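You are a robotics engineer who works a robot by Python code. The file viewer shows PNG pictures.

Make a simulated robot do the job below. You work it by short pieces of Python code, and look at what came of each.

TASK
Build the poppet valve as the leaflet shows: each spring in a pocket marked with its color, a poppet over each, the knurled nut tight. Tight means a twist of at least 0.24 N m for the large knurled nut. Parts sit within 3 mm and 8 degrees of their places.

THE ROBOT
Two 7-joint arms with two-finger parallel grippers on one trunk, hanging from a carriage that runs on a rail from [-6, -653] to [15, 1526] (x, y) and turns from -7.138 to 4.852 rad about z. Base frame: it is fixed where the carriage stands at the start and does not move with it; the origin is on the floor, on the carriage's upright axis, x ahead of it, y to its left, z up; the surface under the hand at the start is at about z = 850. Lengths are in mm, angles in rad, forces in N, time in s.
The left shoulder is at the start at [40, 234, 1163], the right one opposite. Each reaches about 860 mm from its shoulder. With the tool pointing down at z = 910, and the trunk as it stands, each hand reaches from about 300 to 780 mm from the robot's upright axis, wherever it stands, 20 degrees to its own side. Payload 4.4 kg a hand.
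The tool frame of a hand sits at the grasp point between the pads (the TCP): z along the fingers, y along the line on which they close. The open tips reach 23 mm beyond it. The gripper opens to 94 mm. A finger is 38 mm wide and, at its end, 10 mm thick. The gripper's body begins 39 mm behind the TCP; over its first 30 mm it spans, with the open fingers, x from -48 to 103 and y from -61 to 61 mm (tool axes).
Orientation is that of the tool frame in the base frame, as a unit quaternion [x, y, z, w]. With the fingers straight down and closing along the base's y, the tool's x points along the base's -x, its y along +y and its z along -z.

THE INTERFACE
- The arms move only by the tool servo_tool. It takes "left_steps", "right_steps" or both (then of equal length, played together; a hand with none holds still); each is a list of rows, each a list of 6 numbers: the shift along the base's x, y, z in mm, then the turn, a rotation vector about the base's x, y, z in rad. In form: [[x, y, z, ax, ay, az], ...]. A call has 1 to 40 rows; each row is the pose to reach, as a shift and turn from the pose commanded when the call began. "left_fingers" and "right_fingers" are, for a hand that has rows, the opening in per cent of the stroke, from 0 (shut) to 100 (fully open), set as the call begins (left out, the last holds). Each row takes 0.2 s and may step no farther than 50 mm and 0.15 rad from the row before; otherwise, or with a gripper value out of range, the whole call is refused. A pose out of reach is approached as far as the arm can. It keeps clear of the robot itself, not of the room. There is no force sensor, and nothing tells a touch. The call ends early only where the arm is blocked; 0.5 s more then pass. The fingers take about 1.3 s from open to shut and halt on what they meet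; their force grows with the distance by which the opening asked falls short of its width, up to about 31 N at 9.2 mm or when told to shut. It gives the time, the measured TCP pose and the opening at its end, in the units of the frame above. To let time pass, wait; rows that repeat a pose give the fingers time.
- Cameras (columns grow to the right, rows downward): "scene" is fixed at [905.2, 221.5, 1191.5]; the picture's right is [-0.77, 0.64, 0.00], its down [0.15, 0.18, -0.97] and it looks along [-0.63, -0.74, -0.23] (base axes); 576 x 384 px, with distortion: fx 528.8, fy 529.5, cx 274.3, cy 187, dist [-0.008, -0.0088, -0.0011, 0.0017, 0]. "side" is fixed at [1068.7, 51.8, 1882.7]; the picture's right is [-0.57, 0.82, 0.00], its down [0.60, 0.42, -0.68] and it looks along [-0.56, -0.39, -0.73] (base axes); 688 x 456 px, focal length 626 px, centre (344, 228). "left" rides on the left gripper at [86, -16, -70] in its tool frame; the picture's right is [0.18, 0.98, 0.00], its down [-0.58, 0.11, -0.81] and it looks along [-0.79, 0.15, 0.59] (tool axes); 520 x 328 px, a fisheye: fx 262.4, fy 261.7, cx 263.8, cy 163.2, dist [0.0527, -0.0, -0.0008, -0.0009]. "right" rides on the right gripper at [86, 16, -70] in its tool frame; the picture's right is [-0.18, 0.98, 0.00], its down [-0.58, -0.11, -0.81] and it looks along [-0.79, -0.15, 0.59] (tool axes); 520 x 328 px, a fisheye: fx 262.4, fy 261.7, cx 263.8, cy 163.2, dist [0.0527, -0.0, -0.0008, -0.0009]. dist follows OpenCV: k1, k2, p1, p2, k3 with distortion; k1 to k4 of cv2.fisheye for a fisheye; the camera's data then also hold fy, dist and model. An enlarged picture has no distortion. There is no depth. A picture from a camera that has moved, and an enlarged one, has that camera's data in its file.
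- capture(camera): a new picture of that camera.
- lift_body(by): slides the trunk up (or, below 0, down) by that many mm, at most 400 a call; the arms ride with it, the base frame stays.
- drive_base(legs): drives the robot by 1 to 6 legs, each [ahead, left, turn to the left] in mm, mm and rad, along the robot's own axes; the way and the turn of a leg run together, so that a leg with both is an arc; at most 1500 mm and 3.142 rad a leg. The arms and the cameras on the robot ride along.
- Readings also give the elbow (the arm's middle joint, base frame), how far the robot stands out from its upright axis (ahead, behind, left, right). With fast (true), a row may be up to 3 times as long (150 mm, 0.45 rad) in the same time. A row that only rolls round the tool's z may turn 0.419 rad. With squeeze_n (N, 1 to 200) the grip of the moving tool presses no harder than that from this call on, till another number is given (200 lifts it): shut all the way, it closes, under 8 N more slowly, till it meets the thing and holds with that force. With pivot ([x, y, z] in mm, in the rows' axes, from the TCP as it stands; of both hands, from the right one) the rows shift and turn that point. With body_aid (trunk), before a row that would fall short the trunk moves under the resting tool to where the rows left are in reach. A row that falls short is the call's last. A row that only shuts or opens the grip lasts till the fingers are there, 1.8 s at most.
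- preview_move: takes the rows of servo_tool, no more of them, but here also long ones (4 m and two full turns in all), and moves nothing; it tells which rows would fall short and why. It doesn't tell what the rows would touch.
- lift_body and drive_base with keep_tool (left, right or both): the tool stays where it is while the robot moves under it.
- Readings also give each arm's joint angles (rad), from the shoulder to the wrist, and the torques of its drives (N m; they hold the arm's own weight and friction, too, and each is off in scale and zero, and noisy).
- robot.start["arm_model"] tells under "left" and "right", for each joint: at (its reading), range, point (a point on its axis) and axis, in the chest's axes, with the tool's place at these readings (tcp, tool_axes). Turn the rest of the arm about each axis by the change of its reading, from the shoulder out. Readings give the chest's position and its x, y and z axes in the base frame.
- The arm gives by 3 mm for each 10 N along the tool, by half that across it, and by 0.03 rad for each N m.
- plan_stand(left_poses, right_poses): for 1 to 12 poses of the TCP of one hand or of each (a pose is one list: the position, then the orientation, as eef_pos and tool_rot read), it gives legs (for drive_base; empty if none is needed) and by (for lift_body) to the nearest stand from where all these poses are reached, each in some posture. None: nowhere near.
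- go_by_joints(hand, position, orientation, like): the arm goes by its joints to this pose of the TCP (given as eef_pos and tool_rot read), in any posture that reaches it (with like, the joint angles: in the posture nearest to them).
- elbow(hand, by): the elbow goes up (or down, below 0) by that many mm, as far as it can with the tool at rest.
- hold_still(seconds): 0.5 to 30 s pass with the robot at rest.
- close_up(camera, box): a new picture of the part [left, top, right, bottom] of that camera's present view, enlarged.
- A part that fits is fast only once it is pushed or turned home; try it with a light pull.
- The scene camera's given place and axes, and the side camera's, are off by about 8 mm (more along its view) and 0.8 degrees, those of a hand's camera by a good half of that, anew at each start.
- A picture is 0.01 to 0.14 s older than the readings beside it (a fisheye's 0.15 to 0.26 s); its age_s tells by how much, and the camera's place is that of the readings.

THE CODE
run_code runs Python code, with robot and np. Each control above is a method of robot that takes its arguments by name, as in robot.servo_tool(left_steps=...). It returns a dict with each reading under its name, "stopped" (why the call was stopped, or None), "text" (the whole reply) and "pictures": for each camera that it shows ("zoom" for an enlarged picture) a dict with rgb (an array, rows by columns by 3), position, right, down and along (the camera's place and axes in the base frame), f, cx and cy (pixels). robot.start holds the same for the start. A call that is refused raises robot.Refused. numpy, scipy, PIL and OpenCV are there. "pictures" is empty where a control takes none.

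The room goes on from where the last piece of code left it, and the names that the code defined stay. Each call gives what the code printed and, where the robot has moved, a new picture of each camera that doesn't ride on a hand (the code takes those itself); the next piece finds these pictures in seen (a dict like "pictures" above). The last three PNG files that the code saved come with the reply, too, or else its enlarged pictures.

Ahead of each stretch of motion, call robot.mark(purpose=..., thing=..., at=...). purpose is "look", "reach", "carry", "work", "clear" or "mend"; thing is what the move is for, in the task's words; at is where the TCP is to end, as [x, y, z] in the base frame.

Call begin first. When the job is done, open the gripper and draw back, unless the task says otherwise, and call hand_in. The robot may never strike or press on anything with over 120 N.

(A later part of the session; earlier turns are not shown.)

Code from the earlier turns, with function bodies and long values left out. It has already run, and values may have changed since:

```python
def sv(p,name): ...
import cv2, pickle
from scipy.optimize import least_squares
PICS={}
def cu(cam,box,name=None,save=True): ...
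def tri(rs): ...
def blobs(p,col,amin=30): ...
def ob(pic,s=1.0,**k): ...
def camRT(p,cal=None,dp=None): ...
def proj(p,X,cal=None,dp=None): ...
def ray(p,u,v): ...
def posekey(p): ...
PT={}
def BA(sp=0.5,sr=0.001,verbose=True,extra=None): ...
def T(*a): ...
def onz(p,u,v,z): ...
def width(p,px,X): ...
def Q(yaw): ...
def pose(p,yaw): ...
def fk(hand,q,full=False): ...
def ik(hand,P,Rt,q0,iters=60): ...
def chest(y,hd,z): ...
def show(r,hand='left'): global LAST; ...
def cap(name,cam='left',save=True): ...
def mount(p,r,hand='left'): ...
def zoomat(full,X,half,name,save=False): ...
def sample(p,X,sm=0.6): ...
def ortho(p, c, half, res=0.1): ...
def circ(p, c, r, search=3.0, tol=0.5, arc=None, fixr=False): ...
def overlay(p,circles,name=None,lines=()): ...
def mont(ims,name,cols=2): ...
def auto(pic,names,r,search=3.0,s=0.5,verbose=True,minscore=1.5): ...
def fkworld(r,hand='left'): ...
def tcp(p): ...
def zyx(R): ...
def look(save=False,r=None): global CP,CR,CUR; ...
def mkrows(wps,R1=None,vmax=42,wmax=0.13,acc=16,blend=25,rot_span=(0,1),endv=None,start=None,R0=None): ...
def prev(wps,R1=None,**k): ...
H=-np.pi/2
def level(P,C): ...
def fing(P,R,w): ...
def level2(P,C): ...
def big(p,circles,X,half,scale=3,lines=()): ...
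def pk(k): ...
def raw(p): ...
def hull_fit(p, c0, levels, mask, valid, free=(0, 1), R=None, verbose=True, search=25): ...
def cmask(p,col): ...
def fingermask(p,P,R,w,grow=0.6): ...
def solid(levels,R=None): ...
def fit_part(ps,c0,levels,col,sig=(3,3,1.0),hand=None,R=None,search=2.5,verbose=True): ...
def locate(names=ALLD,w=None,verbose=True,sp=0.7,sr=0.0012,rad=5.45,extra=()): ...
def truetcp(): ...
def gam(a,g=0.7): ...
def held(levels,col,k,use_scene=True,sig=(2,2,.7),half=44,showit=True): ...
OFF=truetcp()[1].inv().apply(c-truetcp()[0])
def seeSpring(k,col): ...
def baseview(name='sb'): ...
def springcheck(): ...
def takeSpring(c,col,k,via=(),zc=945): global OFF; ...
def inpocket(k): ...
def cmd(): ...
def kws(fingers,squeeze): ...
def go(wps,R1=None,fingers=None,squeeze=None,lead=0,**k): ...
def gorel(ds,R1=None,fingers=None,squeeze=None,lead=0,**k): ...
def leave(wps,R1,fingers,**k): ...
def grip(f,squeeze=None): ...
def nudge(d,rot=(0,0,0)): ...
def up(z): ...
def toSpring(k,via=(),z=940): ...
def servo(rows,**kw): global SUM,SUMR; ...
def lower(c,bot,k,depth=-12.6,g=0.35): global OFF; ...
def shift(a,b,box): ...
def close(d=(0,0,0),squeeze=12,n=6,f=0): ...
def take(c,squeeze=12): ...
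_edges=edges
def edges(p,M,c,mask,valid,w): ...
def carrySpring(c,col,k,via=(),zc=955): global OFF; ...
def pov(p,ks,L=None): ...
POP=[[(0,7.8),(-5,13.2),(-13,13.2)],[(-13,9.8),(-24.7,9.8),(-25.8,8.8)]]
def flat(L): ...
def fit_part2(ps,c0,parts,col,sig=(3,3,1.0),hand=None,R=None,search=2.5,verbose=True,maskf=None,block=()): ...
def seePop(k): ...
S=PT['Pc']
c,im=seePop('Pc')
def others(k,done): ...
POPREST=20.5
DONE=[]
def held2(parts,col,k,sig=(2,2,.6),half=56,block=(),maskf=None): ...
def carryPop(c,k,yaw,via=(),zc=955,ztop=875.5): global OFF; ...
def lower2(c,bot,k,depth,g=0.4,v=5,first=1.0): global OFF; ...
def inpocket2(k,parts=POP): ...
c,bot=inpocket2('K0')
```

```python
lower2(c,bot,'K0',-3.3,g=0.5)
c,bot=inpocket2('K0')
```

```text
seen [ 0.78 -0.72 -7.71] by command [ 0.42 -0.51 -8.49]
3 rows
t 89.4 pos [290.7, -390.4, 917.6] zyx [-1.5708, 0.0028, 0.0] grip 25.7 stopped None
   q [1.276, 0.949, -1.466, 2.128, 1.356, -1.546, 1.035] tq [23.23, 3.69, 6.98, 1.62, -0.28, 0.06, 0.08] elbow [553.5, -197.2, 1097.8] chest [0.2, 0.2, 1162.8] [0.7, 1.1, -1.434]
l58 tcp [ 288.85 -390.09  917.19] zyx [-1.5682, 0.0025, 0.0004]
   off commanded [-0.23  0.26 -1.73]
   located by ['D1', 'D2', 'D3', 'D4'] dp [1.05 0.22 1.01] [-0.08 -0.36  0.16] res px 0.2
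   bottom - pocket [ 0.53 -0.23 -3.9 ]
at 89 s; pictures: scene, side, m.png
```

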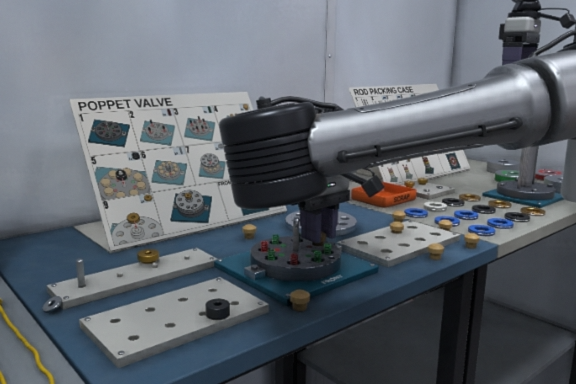

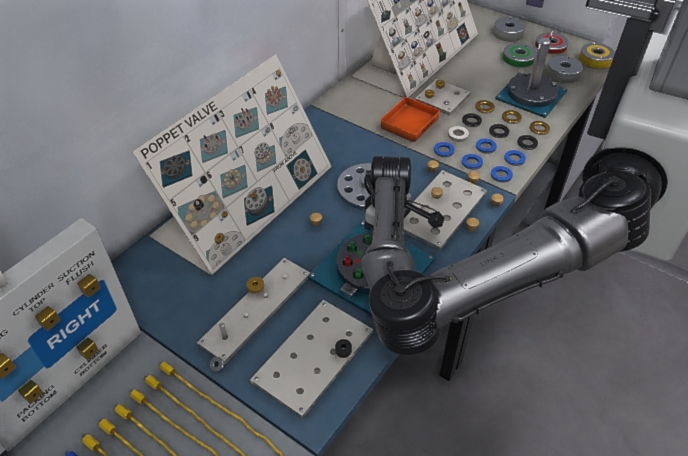

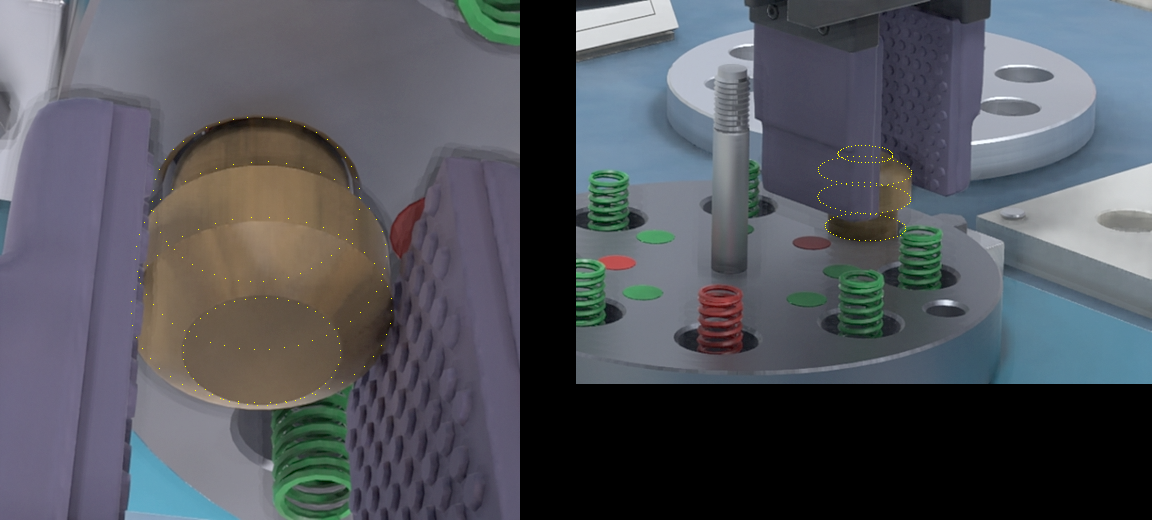

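```python
robot.mark(purpose='clear',thing='poppet',at=up(945))
leave([up(945)],None,43)
def popcheck(ks,fit=None):
    z=baseview()
    for k in (fit or []):
        c=fit_part2([z],PT[k]+[0,0,POPREST],[POP[0]],'y',sig=(.5,.5,3),block=others(k,ks),search=3);print('   ',k,'top',c-PT[k])
    return gam(overlay(z,[(PT[k]+[0,0,POPREST+dz],r) for k in ks for dz,r in POP[0][:2]]))
DONE.append('K0');mont([popcheck(DONE,['K0'])],'m.png',1)
robot.mark(purpose='reach',thing='poppet',at=[PT['Pd'][0],PT['Pd'][1],887.5])
r=robot.elbow(hand='left',by=60);show(r);look();print(CP-cmd()[0])
```

```text
4 rows
t 91.0 pos [291.1, -391.5, 944.4] zyx [-1.568, 0.0028, 0.0] grip 40.8 stopped None
   q [1.33, 0.955, -1.457, 2.142, 1.412, -1.576, 1.042] tq [23.2, 3.44, 8.31, 1.08, -0.01, -0.11, 0.04] elbow [554.4, -202.9, 1108.9] chest [1.0, -0.9, 1163.2] [0.7, 1.0, -1.434]
l59 tcp [ 289.09 -392.03  943.54] zyx [-1.5693, 0.0021, 0.0009]
   off commanded [ 0.1  -1.27 -0.96]
   part [ 289.66 -389.24  900.6 ] n [83] med mm 0.17 grow [-0.05]
    K0 top [ 0.28 -0.24 16.29]
t 92.2 pos [289.6, -390.8, 943.1] zyx [-1.568, 0.0028, 0.0] grip 40.8 stopped None
   q [1.651, 0.941, -1.836, 2.145, 1.504, -1.379, 1.068] tq [22.81, 0.37, 7.32, -0.09, -0.22, -0.16, 0.09] elbow [555.7, -209.5, 1171.6] chest [-0.2, 0.3, 1157.8] [0.7, 1.0, -1.434]
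l60 tcp [ 289.03 -389.71  943.35] zyx [-1.5671, 0.0032, 0.0016]
[-0.61  0.06 -1.64]
at 92 s; pictures: scene, side, m.png
```

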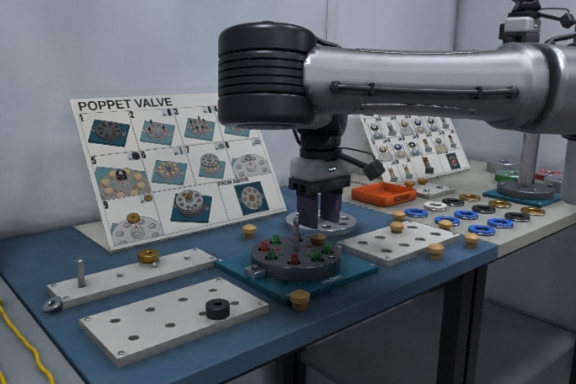

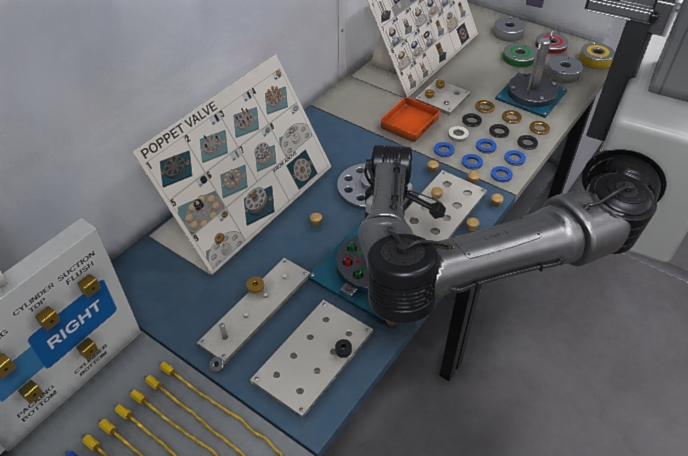

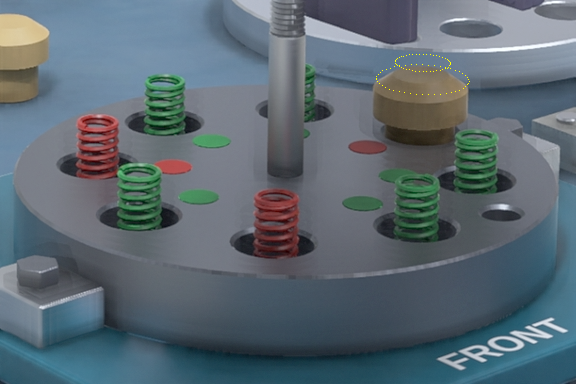

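```python
POPREST=17.0
im=popcheck(DONE,['K0'])
locate();a=zoomat(CUR,PT['K0']+[0,0,10],50,CUR+'a')
c=fit_part2([a,PICS['sb']],PT['K0']+[0,0,17],[POP[0]],'y',sig=(1,1,3),hand=(*truetcp(),40.8));print(c-PT['K0'])
cs=[(c+[0,0,dz],r) for dz,r in POP[0]]
z=cu('scene',[170,280,266,344],'sc_spacer',False)
SPC=[(0,16),(-16,16)]
mont([gam(overlay(a,cs)),big('sb',cs,c-[0,0,8],80),gam(overlay(z,[(PT['SP']+[0,0,dz],r) for dz,r in SPC]+[(PT['SP'],5.5)]))],'m.png',3)
```

```text
part [ 289.63 -389.28  900.8 ] n [90] med mm 0.19 grow [-0.12]
    K0 top [ 0.25 -0.29 16.49]
   located by ['D0', 'D1', 'D2', 'D3', 'D4', 'D7'] dp [ 0.38 -0.54 -0.1 ] [-0.21 -0.08 -0.07] res px 0.4
   part [ 289.21 -389.77  901.97] n [208, 70] med mm 0.03 grow [ 0.24 -0.17]
[-0.17 -0.77 17.66]
at 92 s; pictures: m.png
```

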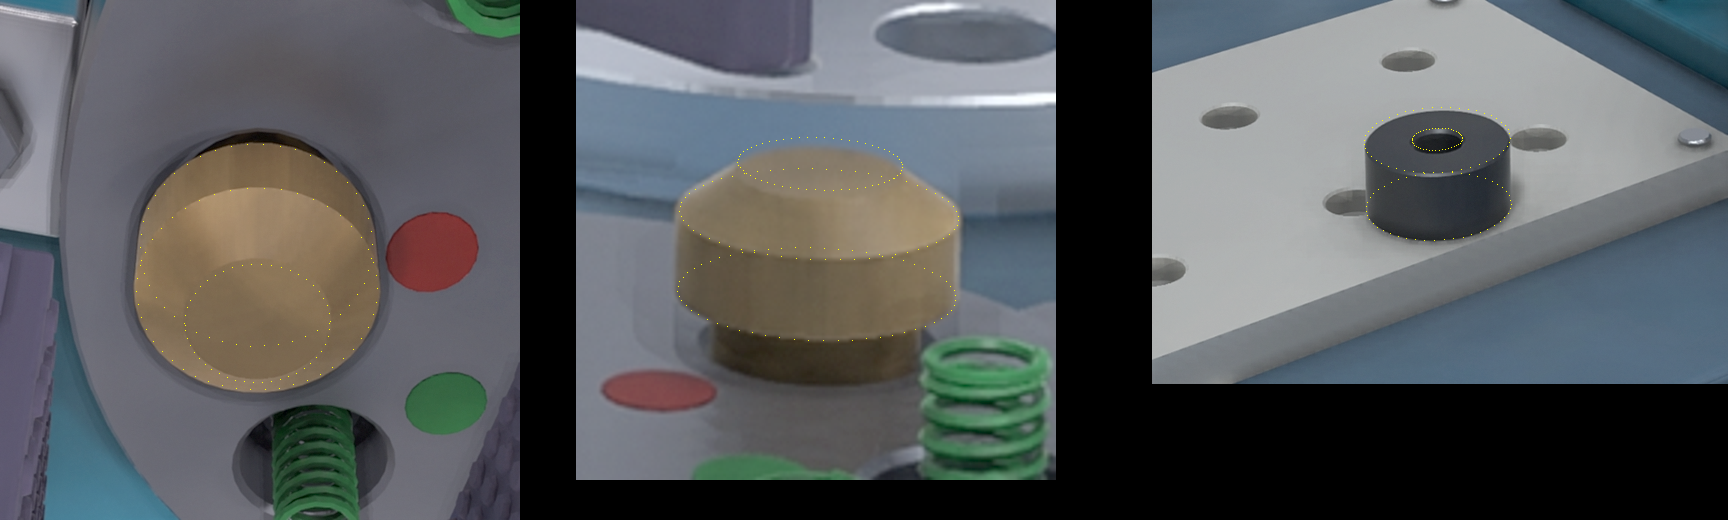

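```python
POP=[[(0,7.8),(-4.8,13.25),(-12.7,13.25)],[(-12.7,9.8),(-24.5,9.8),(-25.6,8.8)]]
def toPop(k,yaw,via=(),first=False,zg=888.0,z=945):
    S=PT[k];robot.mark(purpose='reach',thing='poppet',at=[S[0],S[1],zg])
    wp=([] if first else [up(z)])+list(via)+[[S[0],S[1],z-5],[S[0],S[1],zg]]
    bl=([] if first else [12])+[40]*len(via)+[25]
    L=np.cumsum([0]+[np.linalg.norm(np.array(a)-np.array(b)) for a,b in zip([cmd()[0]]+wp[:-1],wp)])
    go(wp,Q(np.radians(yaw)),43,lead=0 if first else 1,blend=bl,rot_span=(0 if first else (L[1]+25)/L[-1],(L[-2])/L[-1]))
    c,im=seePop(k);mont([gam(im),popcheck(DONE)],'m.png');return c
c=toPop('Pd',-110,first=True)
```

```text
10 rows
t 94.6 pos [116.5, -273.0, 886.9] zyx [-1.919, 0.0028, -0.0005] grip 40.8 stopped None
   q [1.477, 0.482, -1.908, 2.403, 1.232, -1.382, 1.484] tq [24.03, 1.81, 6.0, 3.12, -0.07, 0.06, 0.06] elbow [429.0, -327.0, 1120.1] chest [1.0, -0.6, 1163.3] [0.7, 1.0, -1.434]
l61 tcp [ 115.48 -270.99  887.16] zyx [-1.9183, 0.0026, -0.001]
   off commanded [ 1.61  0.66 -0.89]
   part [ 113.36 -271.82  875.97] n [200] med mm 0.14 grow [0.06]
   poppet in tool [-1.54 -1.7  11.2 ]
at 95 s; pictures: scene, side, m.png
```

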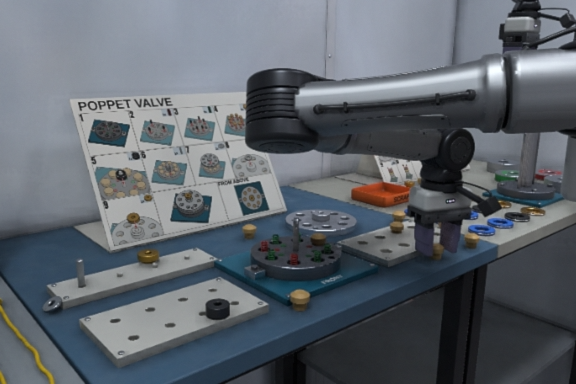

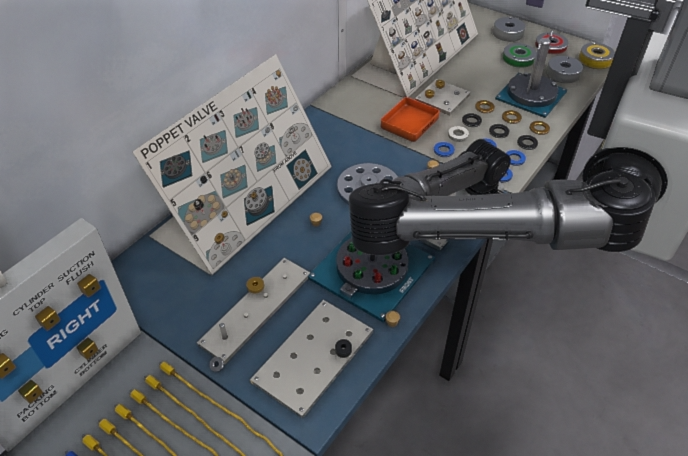

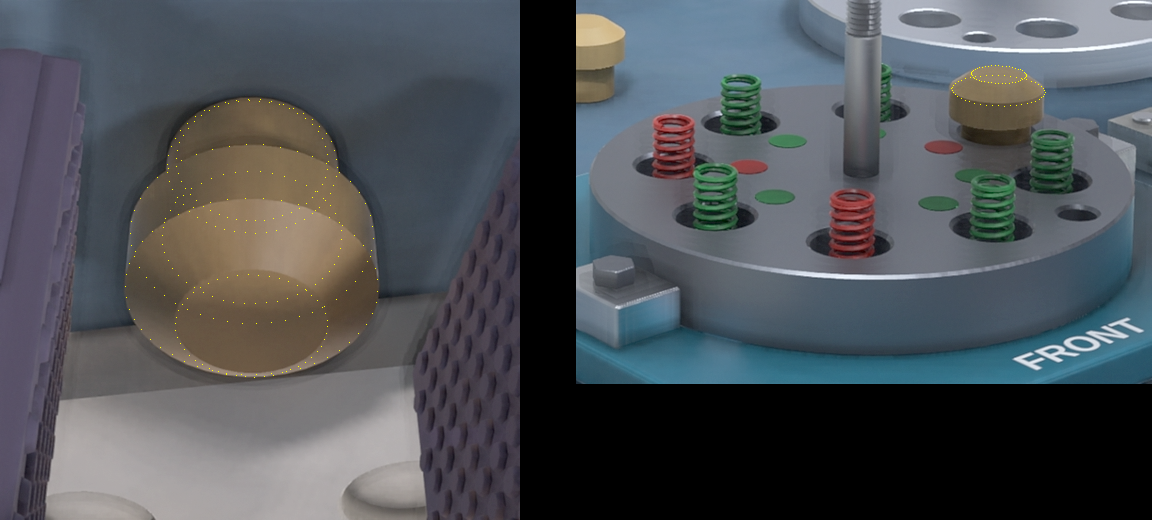

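```python
def take(c,squeeze=15):
    d=CR.inv().apply(c-CP);d[2]=0
    if abs(d[1])<1.8 and abs(d[0])<1.5: grip(0,squeeze)
    else: close(CR.apply(d*0.8),squeeze)
take(c)
c,bot=carryPop(c,'K1',-135.6,zc=960)
```

```text
6 rows
t 95.8 pos [114.9, -273.4, 887.7] zyx [-1.9162, 0.0028, -0.0005] grip 26.2 stopped None
   q [1.477, 0.475, -1.906, 2.398, 1.236, -1.384, 1.484] tq [23.56, 0.75, 5.94, 1.85, -0.04, 0.01, 0.15] elbow [429.4, -326.8, 1121.4] chest [1.0, -0.5, 1163.3] [0.7, 1.0, -1.434]
l62 tcp [ 113.94 -271.25  887.18] zyx [-1.9162, 0.0026, 0.0001]
   off commanded [ 1.66  1.   -0.48]
   part [ 113.76 -271.15  876.08] n [104] med mm 0.07 grow [0.1]
   in tool [-0.  -0.2 11.1]
10 rows
t 98.2 pos [305.0, -355.6, 937.0] zyx [-2.3602, 0.0026, -0.0011] grip 26.2 stopped None
   q [1.669, 1.033, -1.892, 2.251, 1.463, -1.354, 0.29] tq [20.09, -0.56, 6.78, 0.38, -0.2, 0.08, 0.07] elbow [573.3, -182.1, 1172.7] chest [0.5, 0.2, 1160.9] [0.7, 1.0, -1.434]
l63 tcp [ 304.58 -353.06  937.99] zyx [-2.3605, -0.0015, -0.0022]
   off commanded [-0.12 -1.07 -0.63]
   located by ['D1', 'D2', 'D3', 'D4', 'D5'] dp [-0.47 -0.84  0.75] [-0.39  0.15 -0.24] res px 0.3
   part [ 304.13 -353.69  927.68] n [101] med mm 0.09 grow [-0.11]
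   part [ 303.46 -354.79  926.05] n [105, 47] med mm 0.12 grow [-0.05 -0.05]
   in tool [-1.03  0.2  12.74]  bottom - target [-1.65 -2.46 16.14]
at 98 s; pictures: scene, side, m.png
```

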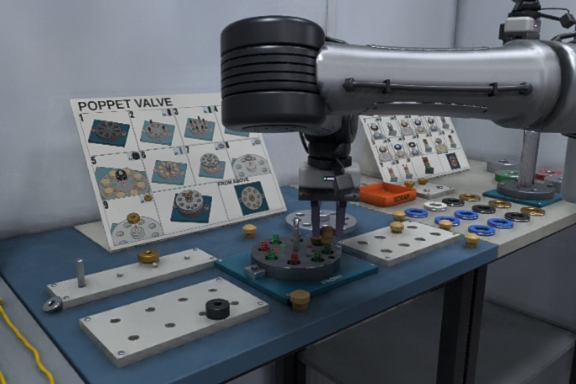

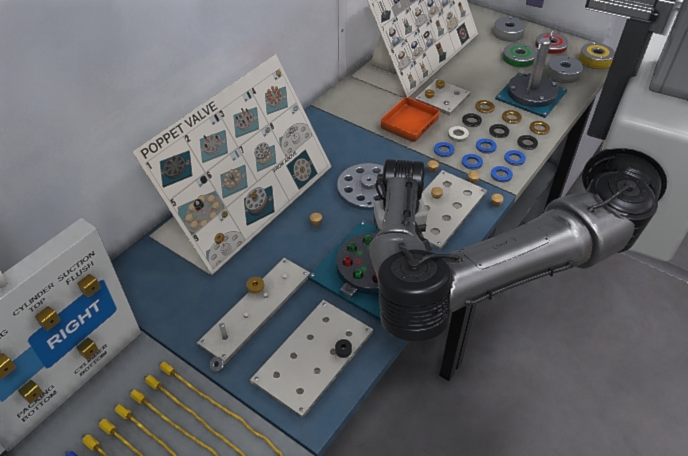

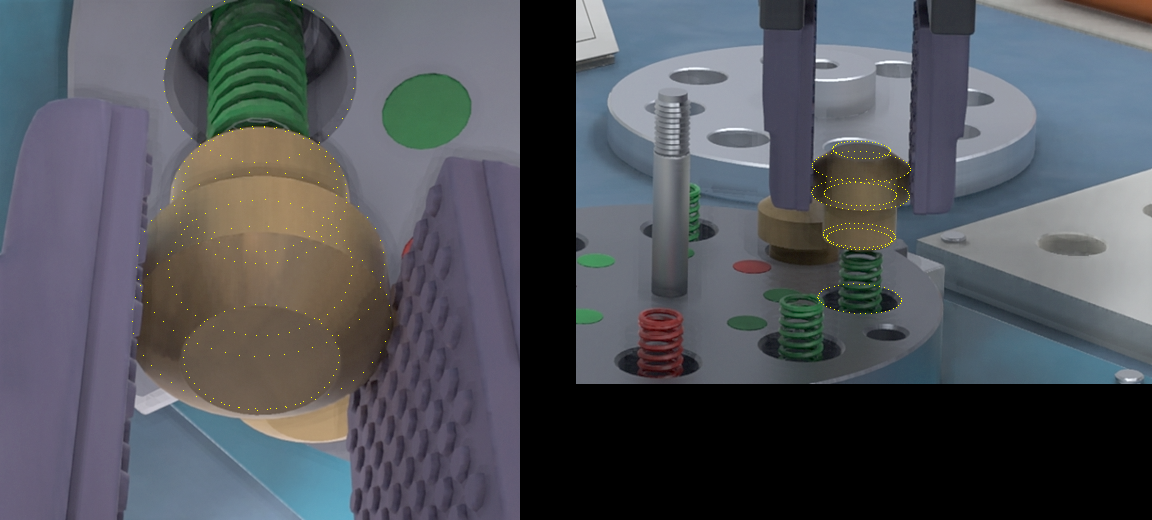

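```python
lower2(c,bot,'K1',-5.5,g=0.4,v=5.5,first=0.7)
c,bot=inpocket2('K1')
```

```text
seen [  1.65   2.46 -21.64] by command [  0.62   1.   -21.06]
5 rows
t 99.5 pos [307.3, -352.7, 915.3] zyx [-2.3602, 0.0026, -0.0011] grip 26.2 stopped None
   q [1.623, 1.031, -1.909, 2.243, 1.408, -1.325, 0.297] tq [21.05, -0.29, 7.45, 0.89, -0.23, 0.1, 0.04] elbow [570.0, -180.1, 1164.4] chest [0.3, 0.2, 1160.9] [0.7, 1.0, -1.434]
l64 tcp [ 305.51 -350.94  916.22] zyx [-2.3603, -0.0019, -0.0033]
   off commanded [ 0.54 -0.15 -1.08]
   located by ['D2', 'D3', 'D4', 'D5'] dp [ 0.19 -0.87  1.57] [-0.41 -0.13 -0.14] res px 0.4
   bottom - pocket [-0.07 -0.35 -5.04]
at 99 s; pictures: scene, side, m.png
```

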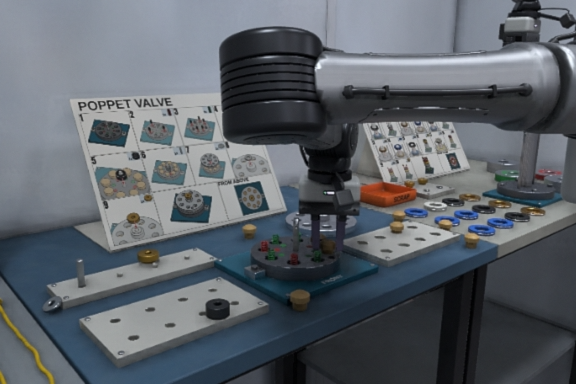

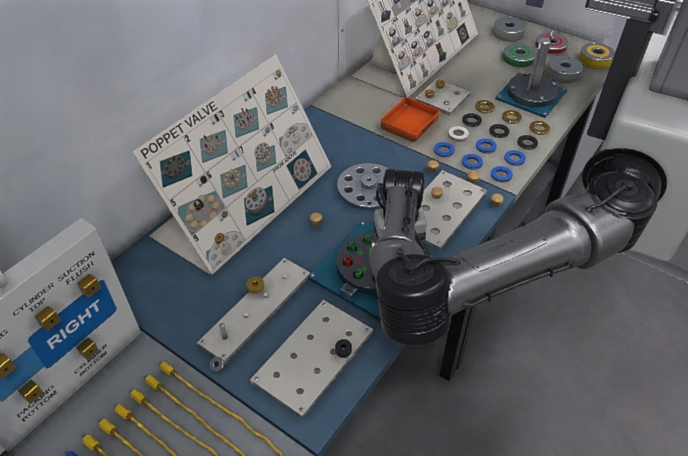

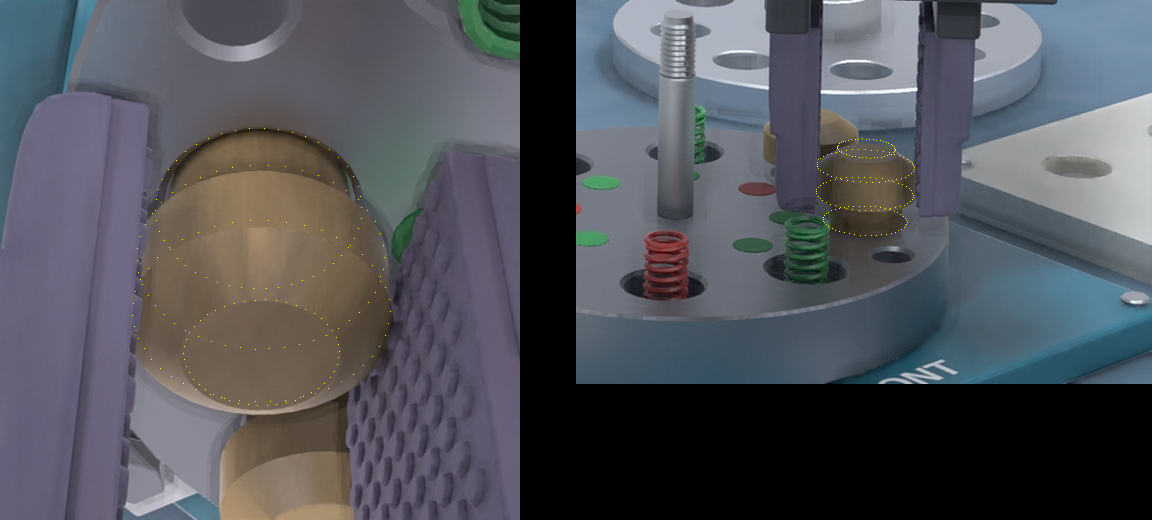

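```python
DONE.append('K1')
c=toPop('Pe',-155)
```

```text
13 rows
t 102.9 pos [12.2, -264.6, 886.5] zyx [-2.704, 0.0054, 0.0033] grip 40.1 stopped None
   q [1.478, 0.138, -1.888, 2.246, 1.292, -1.381, 0.88] tq [23.49, -0.68, 7.26, 1.96, -0.15, 0.0, 0.12] elbow [309.4, -373.9, 1119.5] chest [0.5, -0.7, 1164.4] [0.7, 1.0, -1.434]
l65 tcp [  12.28 -261.9   887.26] zyx [-2.7039, 0.0068, 0.0028]
   off commanded [ 1.19 -0.32 -1.04]
   part [  12.74 -261.25  876.  ] n [220] med mm 0.09 grow [0.09]
   poppet in tool [ 0.62 -0.43 11.26]
at 103 s; pictures: scene, side, m.png
```

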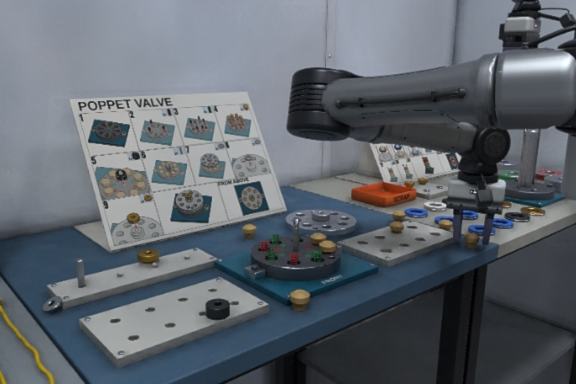

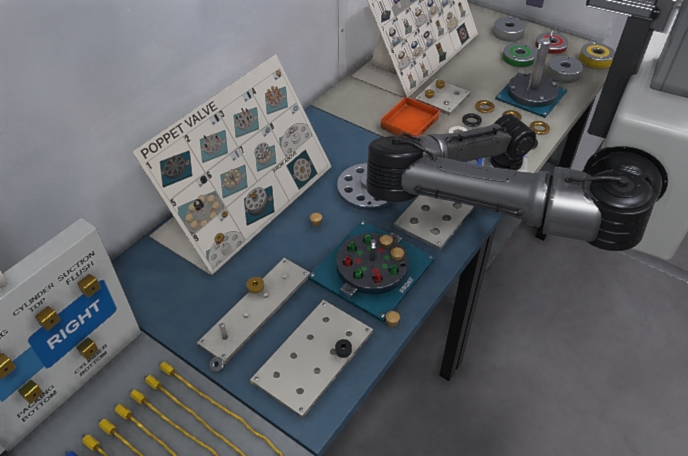

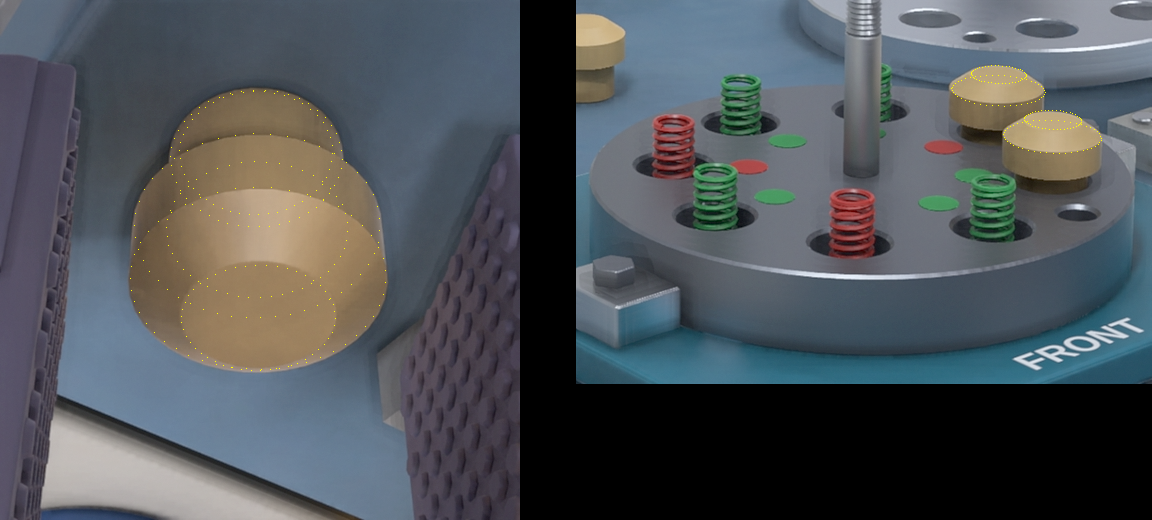

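```python
take(c)
c,bot=carryPop(c,'K2',-180.6,zc=960)
```

```text
1 rows
t 104.3 pos [12.1, -264.5, 886.5] zyx [-2.704, 0.0054, 0.0033] grip 26.1 stopped None
   q [1.478, 0.136, -1.888, 2.248, 1.292, -1.381, 0.88] tq [23.3, 0.43, 6.21, 2.25, -0.15, -0.05, 0.12] elbow [309.4, -373.9, 1119.5] chest [0.5, -0.7, 1164.4] [0.7, 1.0, -1.434]
l66 tcp [  12.15 -261.73  887.2 ] zyx [-2.7041, 0.0063, 0.0032]
   off commanded [ 1.08 -0.18 -1.06]
   part [  12.36 -261.51  876.11] n [121] med mm 0.11 grow [0.08]
   in tool [ 0.21 -0.14 11.09]
13 rows
t 107.3 pos [342.1, -340.7, 937.1] zyx [3.1356, -0.002, 0.002] grip 26.1 stopped None
   q [1.674, 1.15, -1.916, 2.269, 1.44, -1.351, -0.59] tq [19.08, -1.05, 6.76, 0.66, -0.33, 0.04, 0.18] elbow [590.4, -141.3, 1176.8] chest [0.4, 0.5, 1166.7] [0.7, 1.0, -1.434]
l67 tcp [ 341.53 -337.14  937.53] zyx [3.1362, -0.0013, 0.0016]
   off commanded [ 0.73 -0.94 -0.81]
   located by ['D2', 'D3', 'D4', 'D5', 'D6'] dp [-0.86 -0.57  0.53] [-0.2   0.25 -0.06] res px 0.2
   part [ 340.99 -337.51  926.99] n [100] med mm 0.05 grow [-0.06]
   part [ 340.61 -337.58  926.56] n [100, 33] med mm 0.06 grow [-0.01  0.  ]
   in tool [-0.03 -0.15 11.53]  bottom - target [-1.48 -0.16 16.65]
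at 107 s; pictures: scene, side, m.png
```

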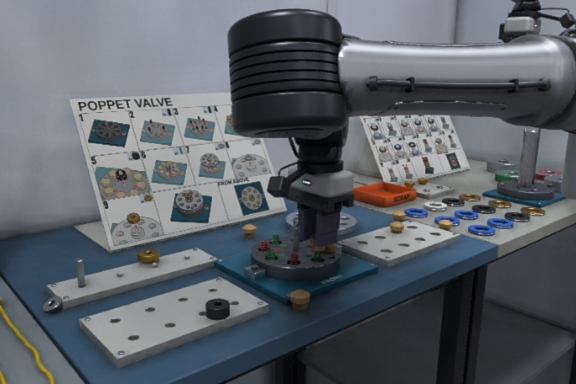

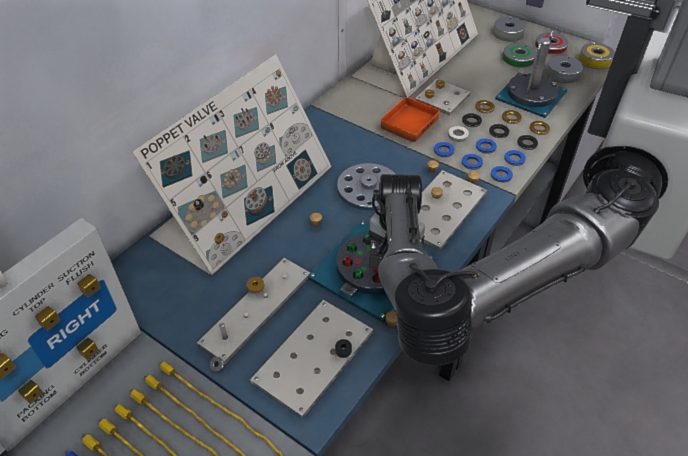

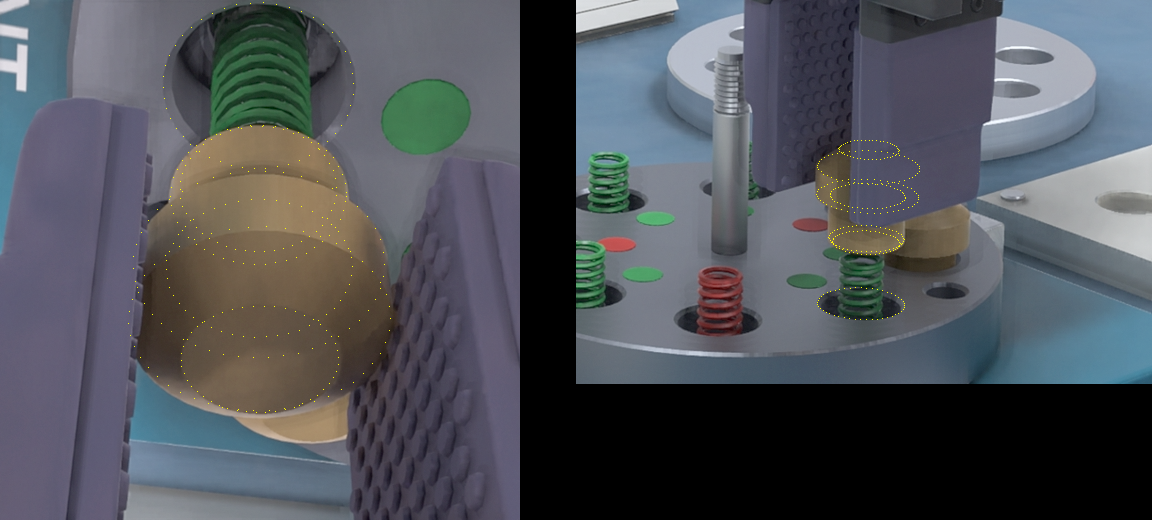

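```python
lower2(c,bot,'K2',-6,g=0.4,v=5.5,first=0.7)
c,bot=inpocket2('K2')
```

```text
seen [  1.48   0.16 -22.65] by command [  0.29   0.1  -22.72]
5 rows
t 108.6 pos [342.7, -340.3, 915.6] zyx [3.1356, -0.002, 0.0] grip 26.1 stopped None
   q [1.627, 1.145, -1.934, 2.251, 1.389, -1.314, -0.59] tq [19.84, 0.57, 7.13, 1.28, -0.27, -0.05, 0.12] elbow [590.4, -139.9, 1165.4] chest [0.3, 0.5, 1166.6] [0.7, 1.0, -1.434]
l68 tcp [ 342.95 -337.22  914.63] zyx [3.1363, -0.0024, 0.001]
   off commanded [ 0.98 -0.86 -0.28]
   located by ['D4', 'D5'] dp [-0.94 -0.22  3.13] [-0.27  0.31 -0.08] res px 0.4
   bottom - pocket [-0.19  0.12 -3.85]
at 109 s; pictures: scene, side, m.png
```

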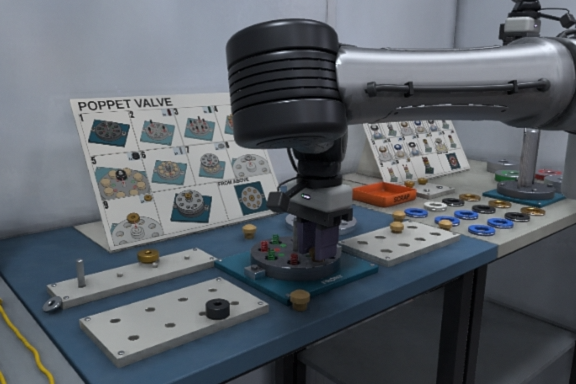

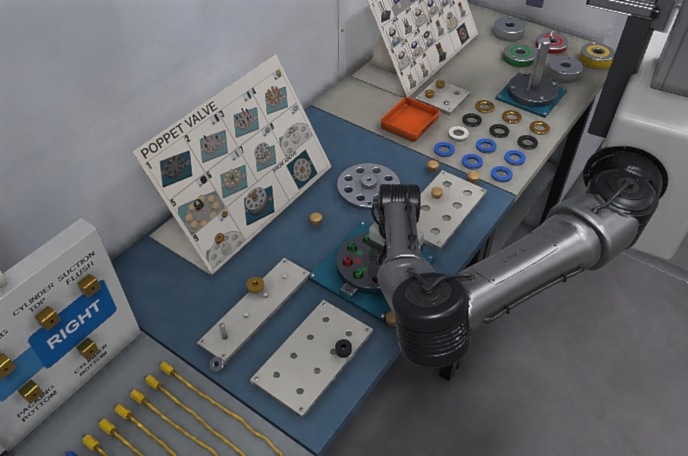

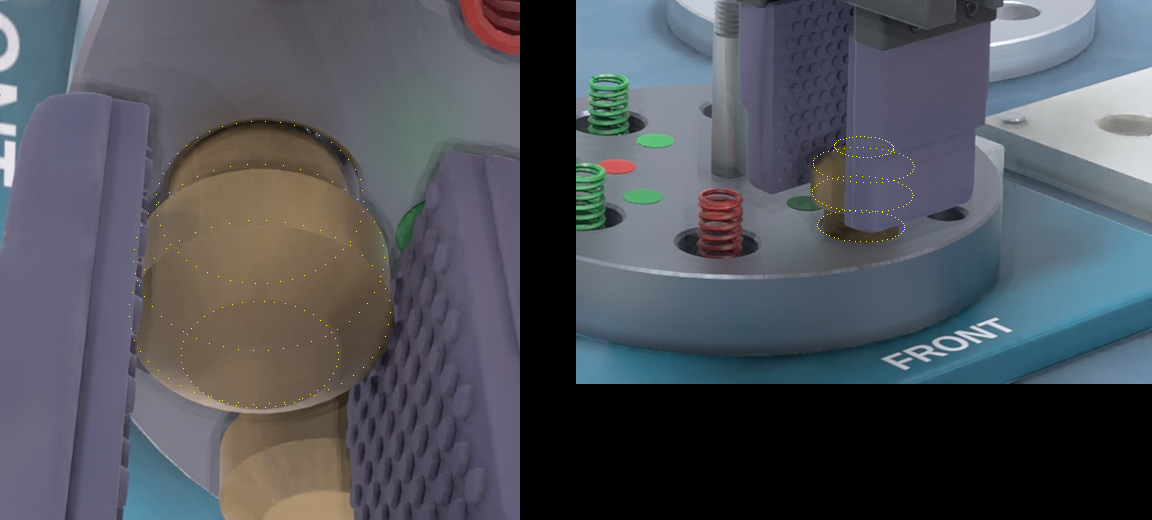

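```python
DONE.append('K2')
c=toPop('Pf',-180,zg=888.5)
```

```text
15 rows
t 112.5 pos [-25.1, -344.4, 888.4] zyx [3.1376, 0.002, 0.002] grip 40.1 stopped None
   q [1.499, 0.08, -1.845, 1.963, 1.393, -1.342, 0.197] tq [25.92, 1.12, 7.8, 1.3, -0.25, 0.07, 0.19] elbow [293.6, -377.9, 1129.4] chest [-0.0, -0.2, 1164.3] [0.7, 1.1, -1.434]
l69 tcp [ -26.03 -341.46  889.04] zyx [3.1356, 0.0009, 0.0011]
   off commanded [ 0.04 -0.97  0.3 ]
   part [ -25.6  -340.86  876.38] n [209] med mm 0.15 grow [0.15]
   poppet in tool [ 0.42 -0.62 12.66]
at 112 s; pictures: scene, side, m.png
```

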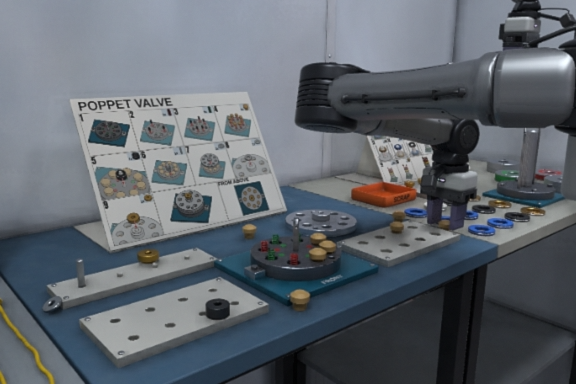

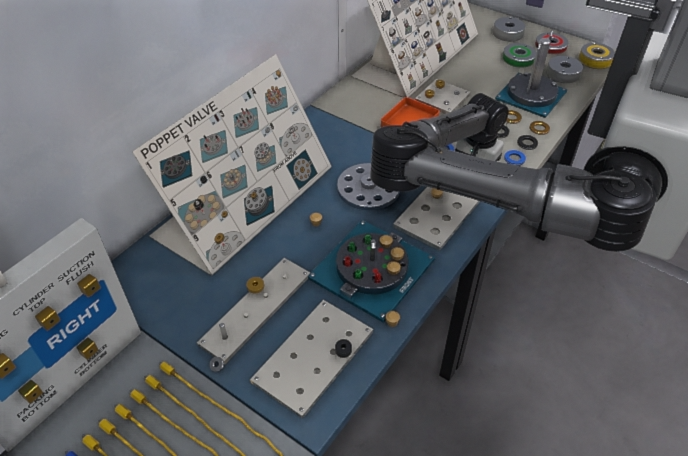

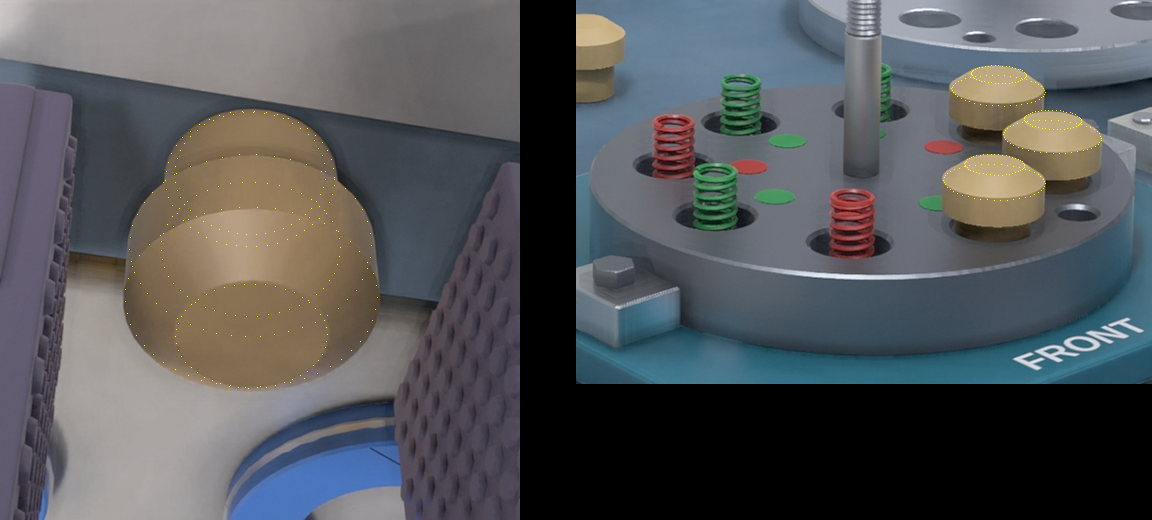

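```python
take(c)
c,bot=carryPop(c,'K6',-180.6,via=[[235,-441,960]],zc=960)
```

```text
1 rows
t 113.6 pos [-25.2, -344.5, 888.2] zyx [-3.1416, 0.002, 0.002] grip 26.0 stopped None
   q [1.499, 0.082, -1.845, 1.963, 1.393, -1.344, 0.204] tq [26.12, 0.03, 7.46, 1.5, -0.16, -0.1, 0.18] elbow [291.2, -376.7, 1127.2] chest [-0.1, -0.3, 1164.4] [0.7, 1.0, -1.434]
l70 tcp [ -26.16 -342.14  888.91] zyx [-3.1411, -0.001, 0.0014]
   off commanded [-0.12 -1.35  0.13]
   part [ -26.46 -341.91  876.56] n [128] med mm 0.13 grow [0.15]
   in tool [-0.29 -0.24 12.34]
14 rows
t 116.9 pos [341.8, -444.5, 941.6] zyx [3.1316, -0.002, 0.0] grip 25.8 stopped None
   q [1.627, 0.953, -1.824, 1.925, 1.531, -1.363, -0.747] tq [25.46, 1.11, 7.6, 0.23, -0.22, -0.02, 0.16] elbow [558.5, -207.5, 1171.9] chest [-0.0, -0.2, 1164.7] [0.7, 1.1, -1.434]
l71 tcp [ 341.83 -441.47  940.98] zyx [3.1325, -0.002, 0.0007]
   off commanded [ 1.37 -0.71  1.91]
   located by ['D0', 'D1', 'D2', 'D3', 'D4', 'D5', 'D6'] dp [-2.46  0.17 -0.22] [0.1  0.33 0.03] res px 0.5
   part [ 338.98 -441.09  928.44] n [121] med mm 0.12 grow [0.15]
   part [ 339.29 -441.01  928.79] n [120, 73] med mm 0.08 grow [ 0.11 -0.15]
   in tool [-0.03 -0.29 11.99]  bottom - target [-1.68  0.63 18.88]
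at 117 s; pictures: scene, side, m.png
```

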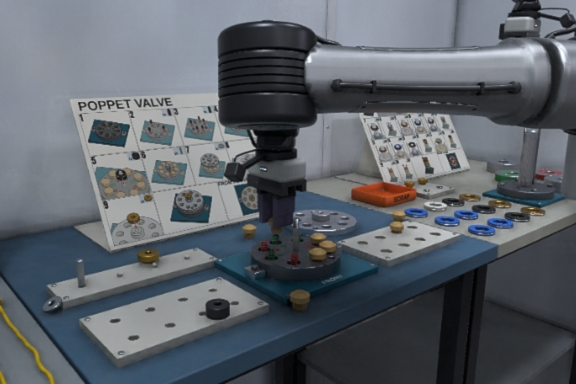

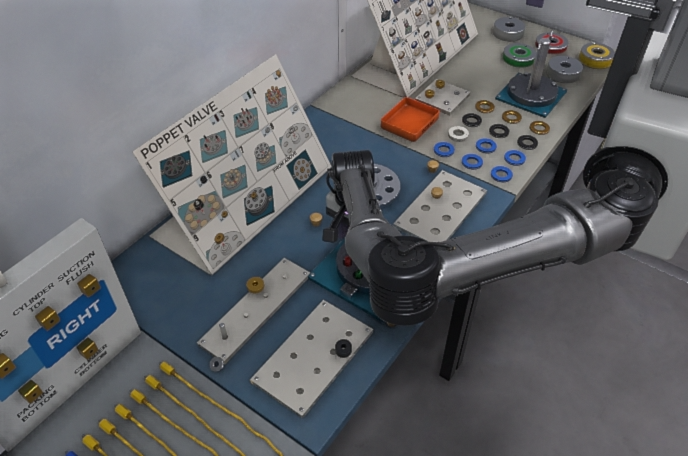

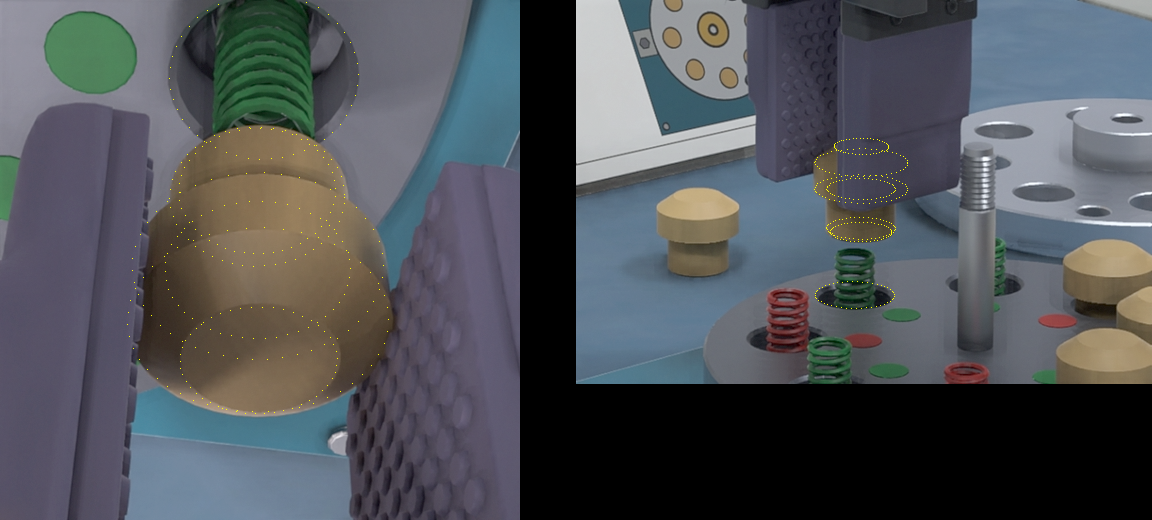

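```python
lower2(c,bot,'K6',-6,g=0.55,v=5.5,first=2)
c,bot=inpocket2('K6')
```

```text
seen [  1.68  -0.63 -24.88] by command [ -0.21   0.   -23.55]
6 rows
t 118.5 pos [342.5, -445.2, 915.4] zyx [3.1316, -0.002, 0.0] grip 25.8 stopped None
   q [1.58, 0.944, -1.836, 1.908, 1.487, -1.323, -0.747] tq [25.49, 0.57, 7.65, 0.66, -0.1, 0.16, 0.13] elbow [557.5, -210.0, 1160.0] chest [-0.2, -0.2, 1164.6] [0.7, 1.0, -1.434]
l72 tcp [ 342.34 -440.49  915.36] zyx [3.1329, -0.0018, 0.0006]
   off commanded [ 1.12 -0.21  0.28]
   located by ['D0', 'D1', 'D2', 'D3', 'D4', 'D5'] dp [-1.48 -1.42  0.96] [-0.1   0.52 -0.12] res px 0.5
   bottom - pocket [-0.19  0.01 -5.74]
at 118 s; pictures: scene, side, m.png
```

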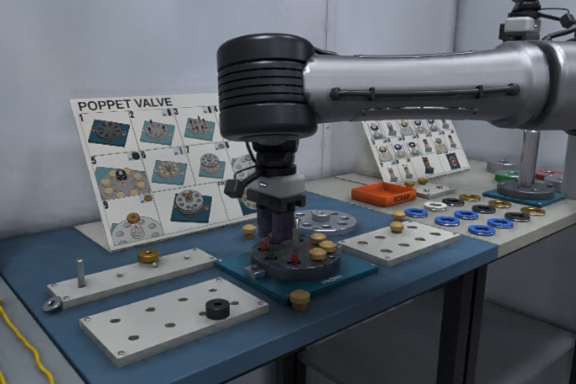

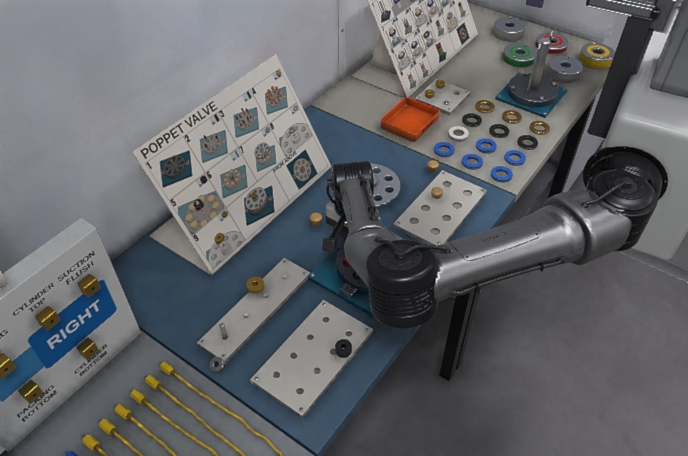

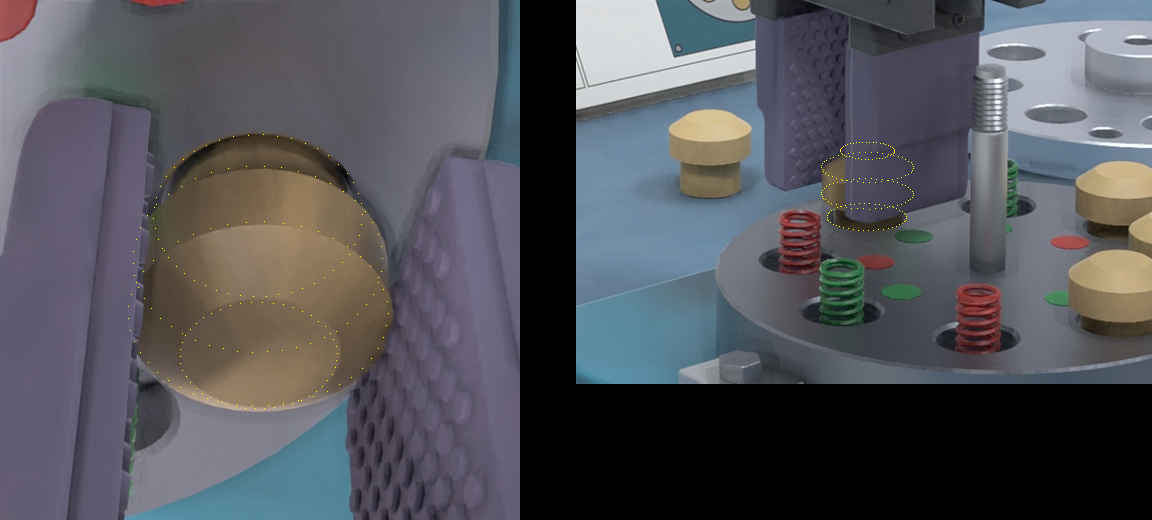

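```python
DONE.append('K6')
c=toPop('Pa',-155,zg=887.0)
```

```text
11 rows
t 121.4 pos [303.4, -569.5, 888.0] zyx [-2.704, 0.0028, -0.0035] grip 40.9 stopped None
   q [1.513, 0.607, -1.799, 1.395, 1.571, -1.309, -0.48] tq [32.67, 2.57, 7.96, -0.37, -0.18, 0.02, 0.12] elbow [471.0, -303.4, 1134.5] chest [0.7, -0.8, 1162.7] [0.7, 1.0, -1.434]
l73 tcp [ 303.53 -567.85  887.71] zyx [-2.7023, 0.0028, -0.0031]
   off commanded [ 2.76 -0.98  0.93]
   part [ 304.   -566.69  875.18] n [179] med mm 0.1 grow [-0.11]
   poppet in tool [ 0.89 -0.82 12.54]
at 121 s; pictures: scene, side, m.png
```

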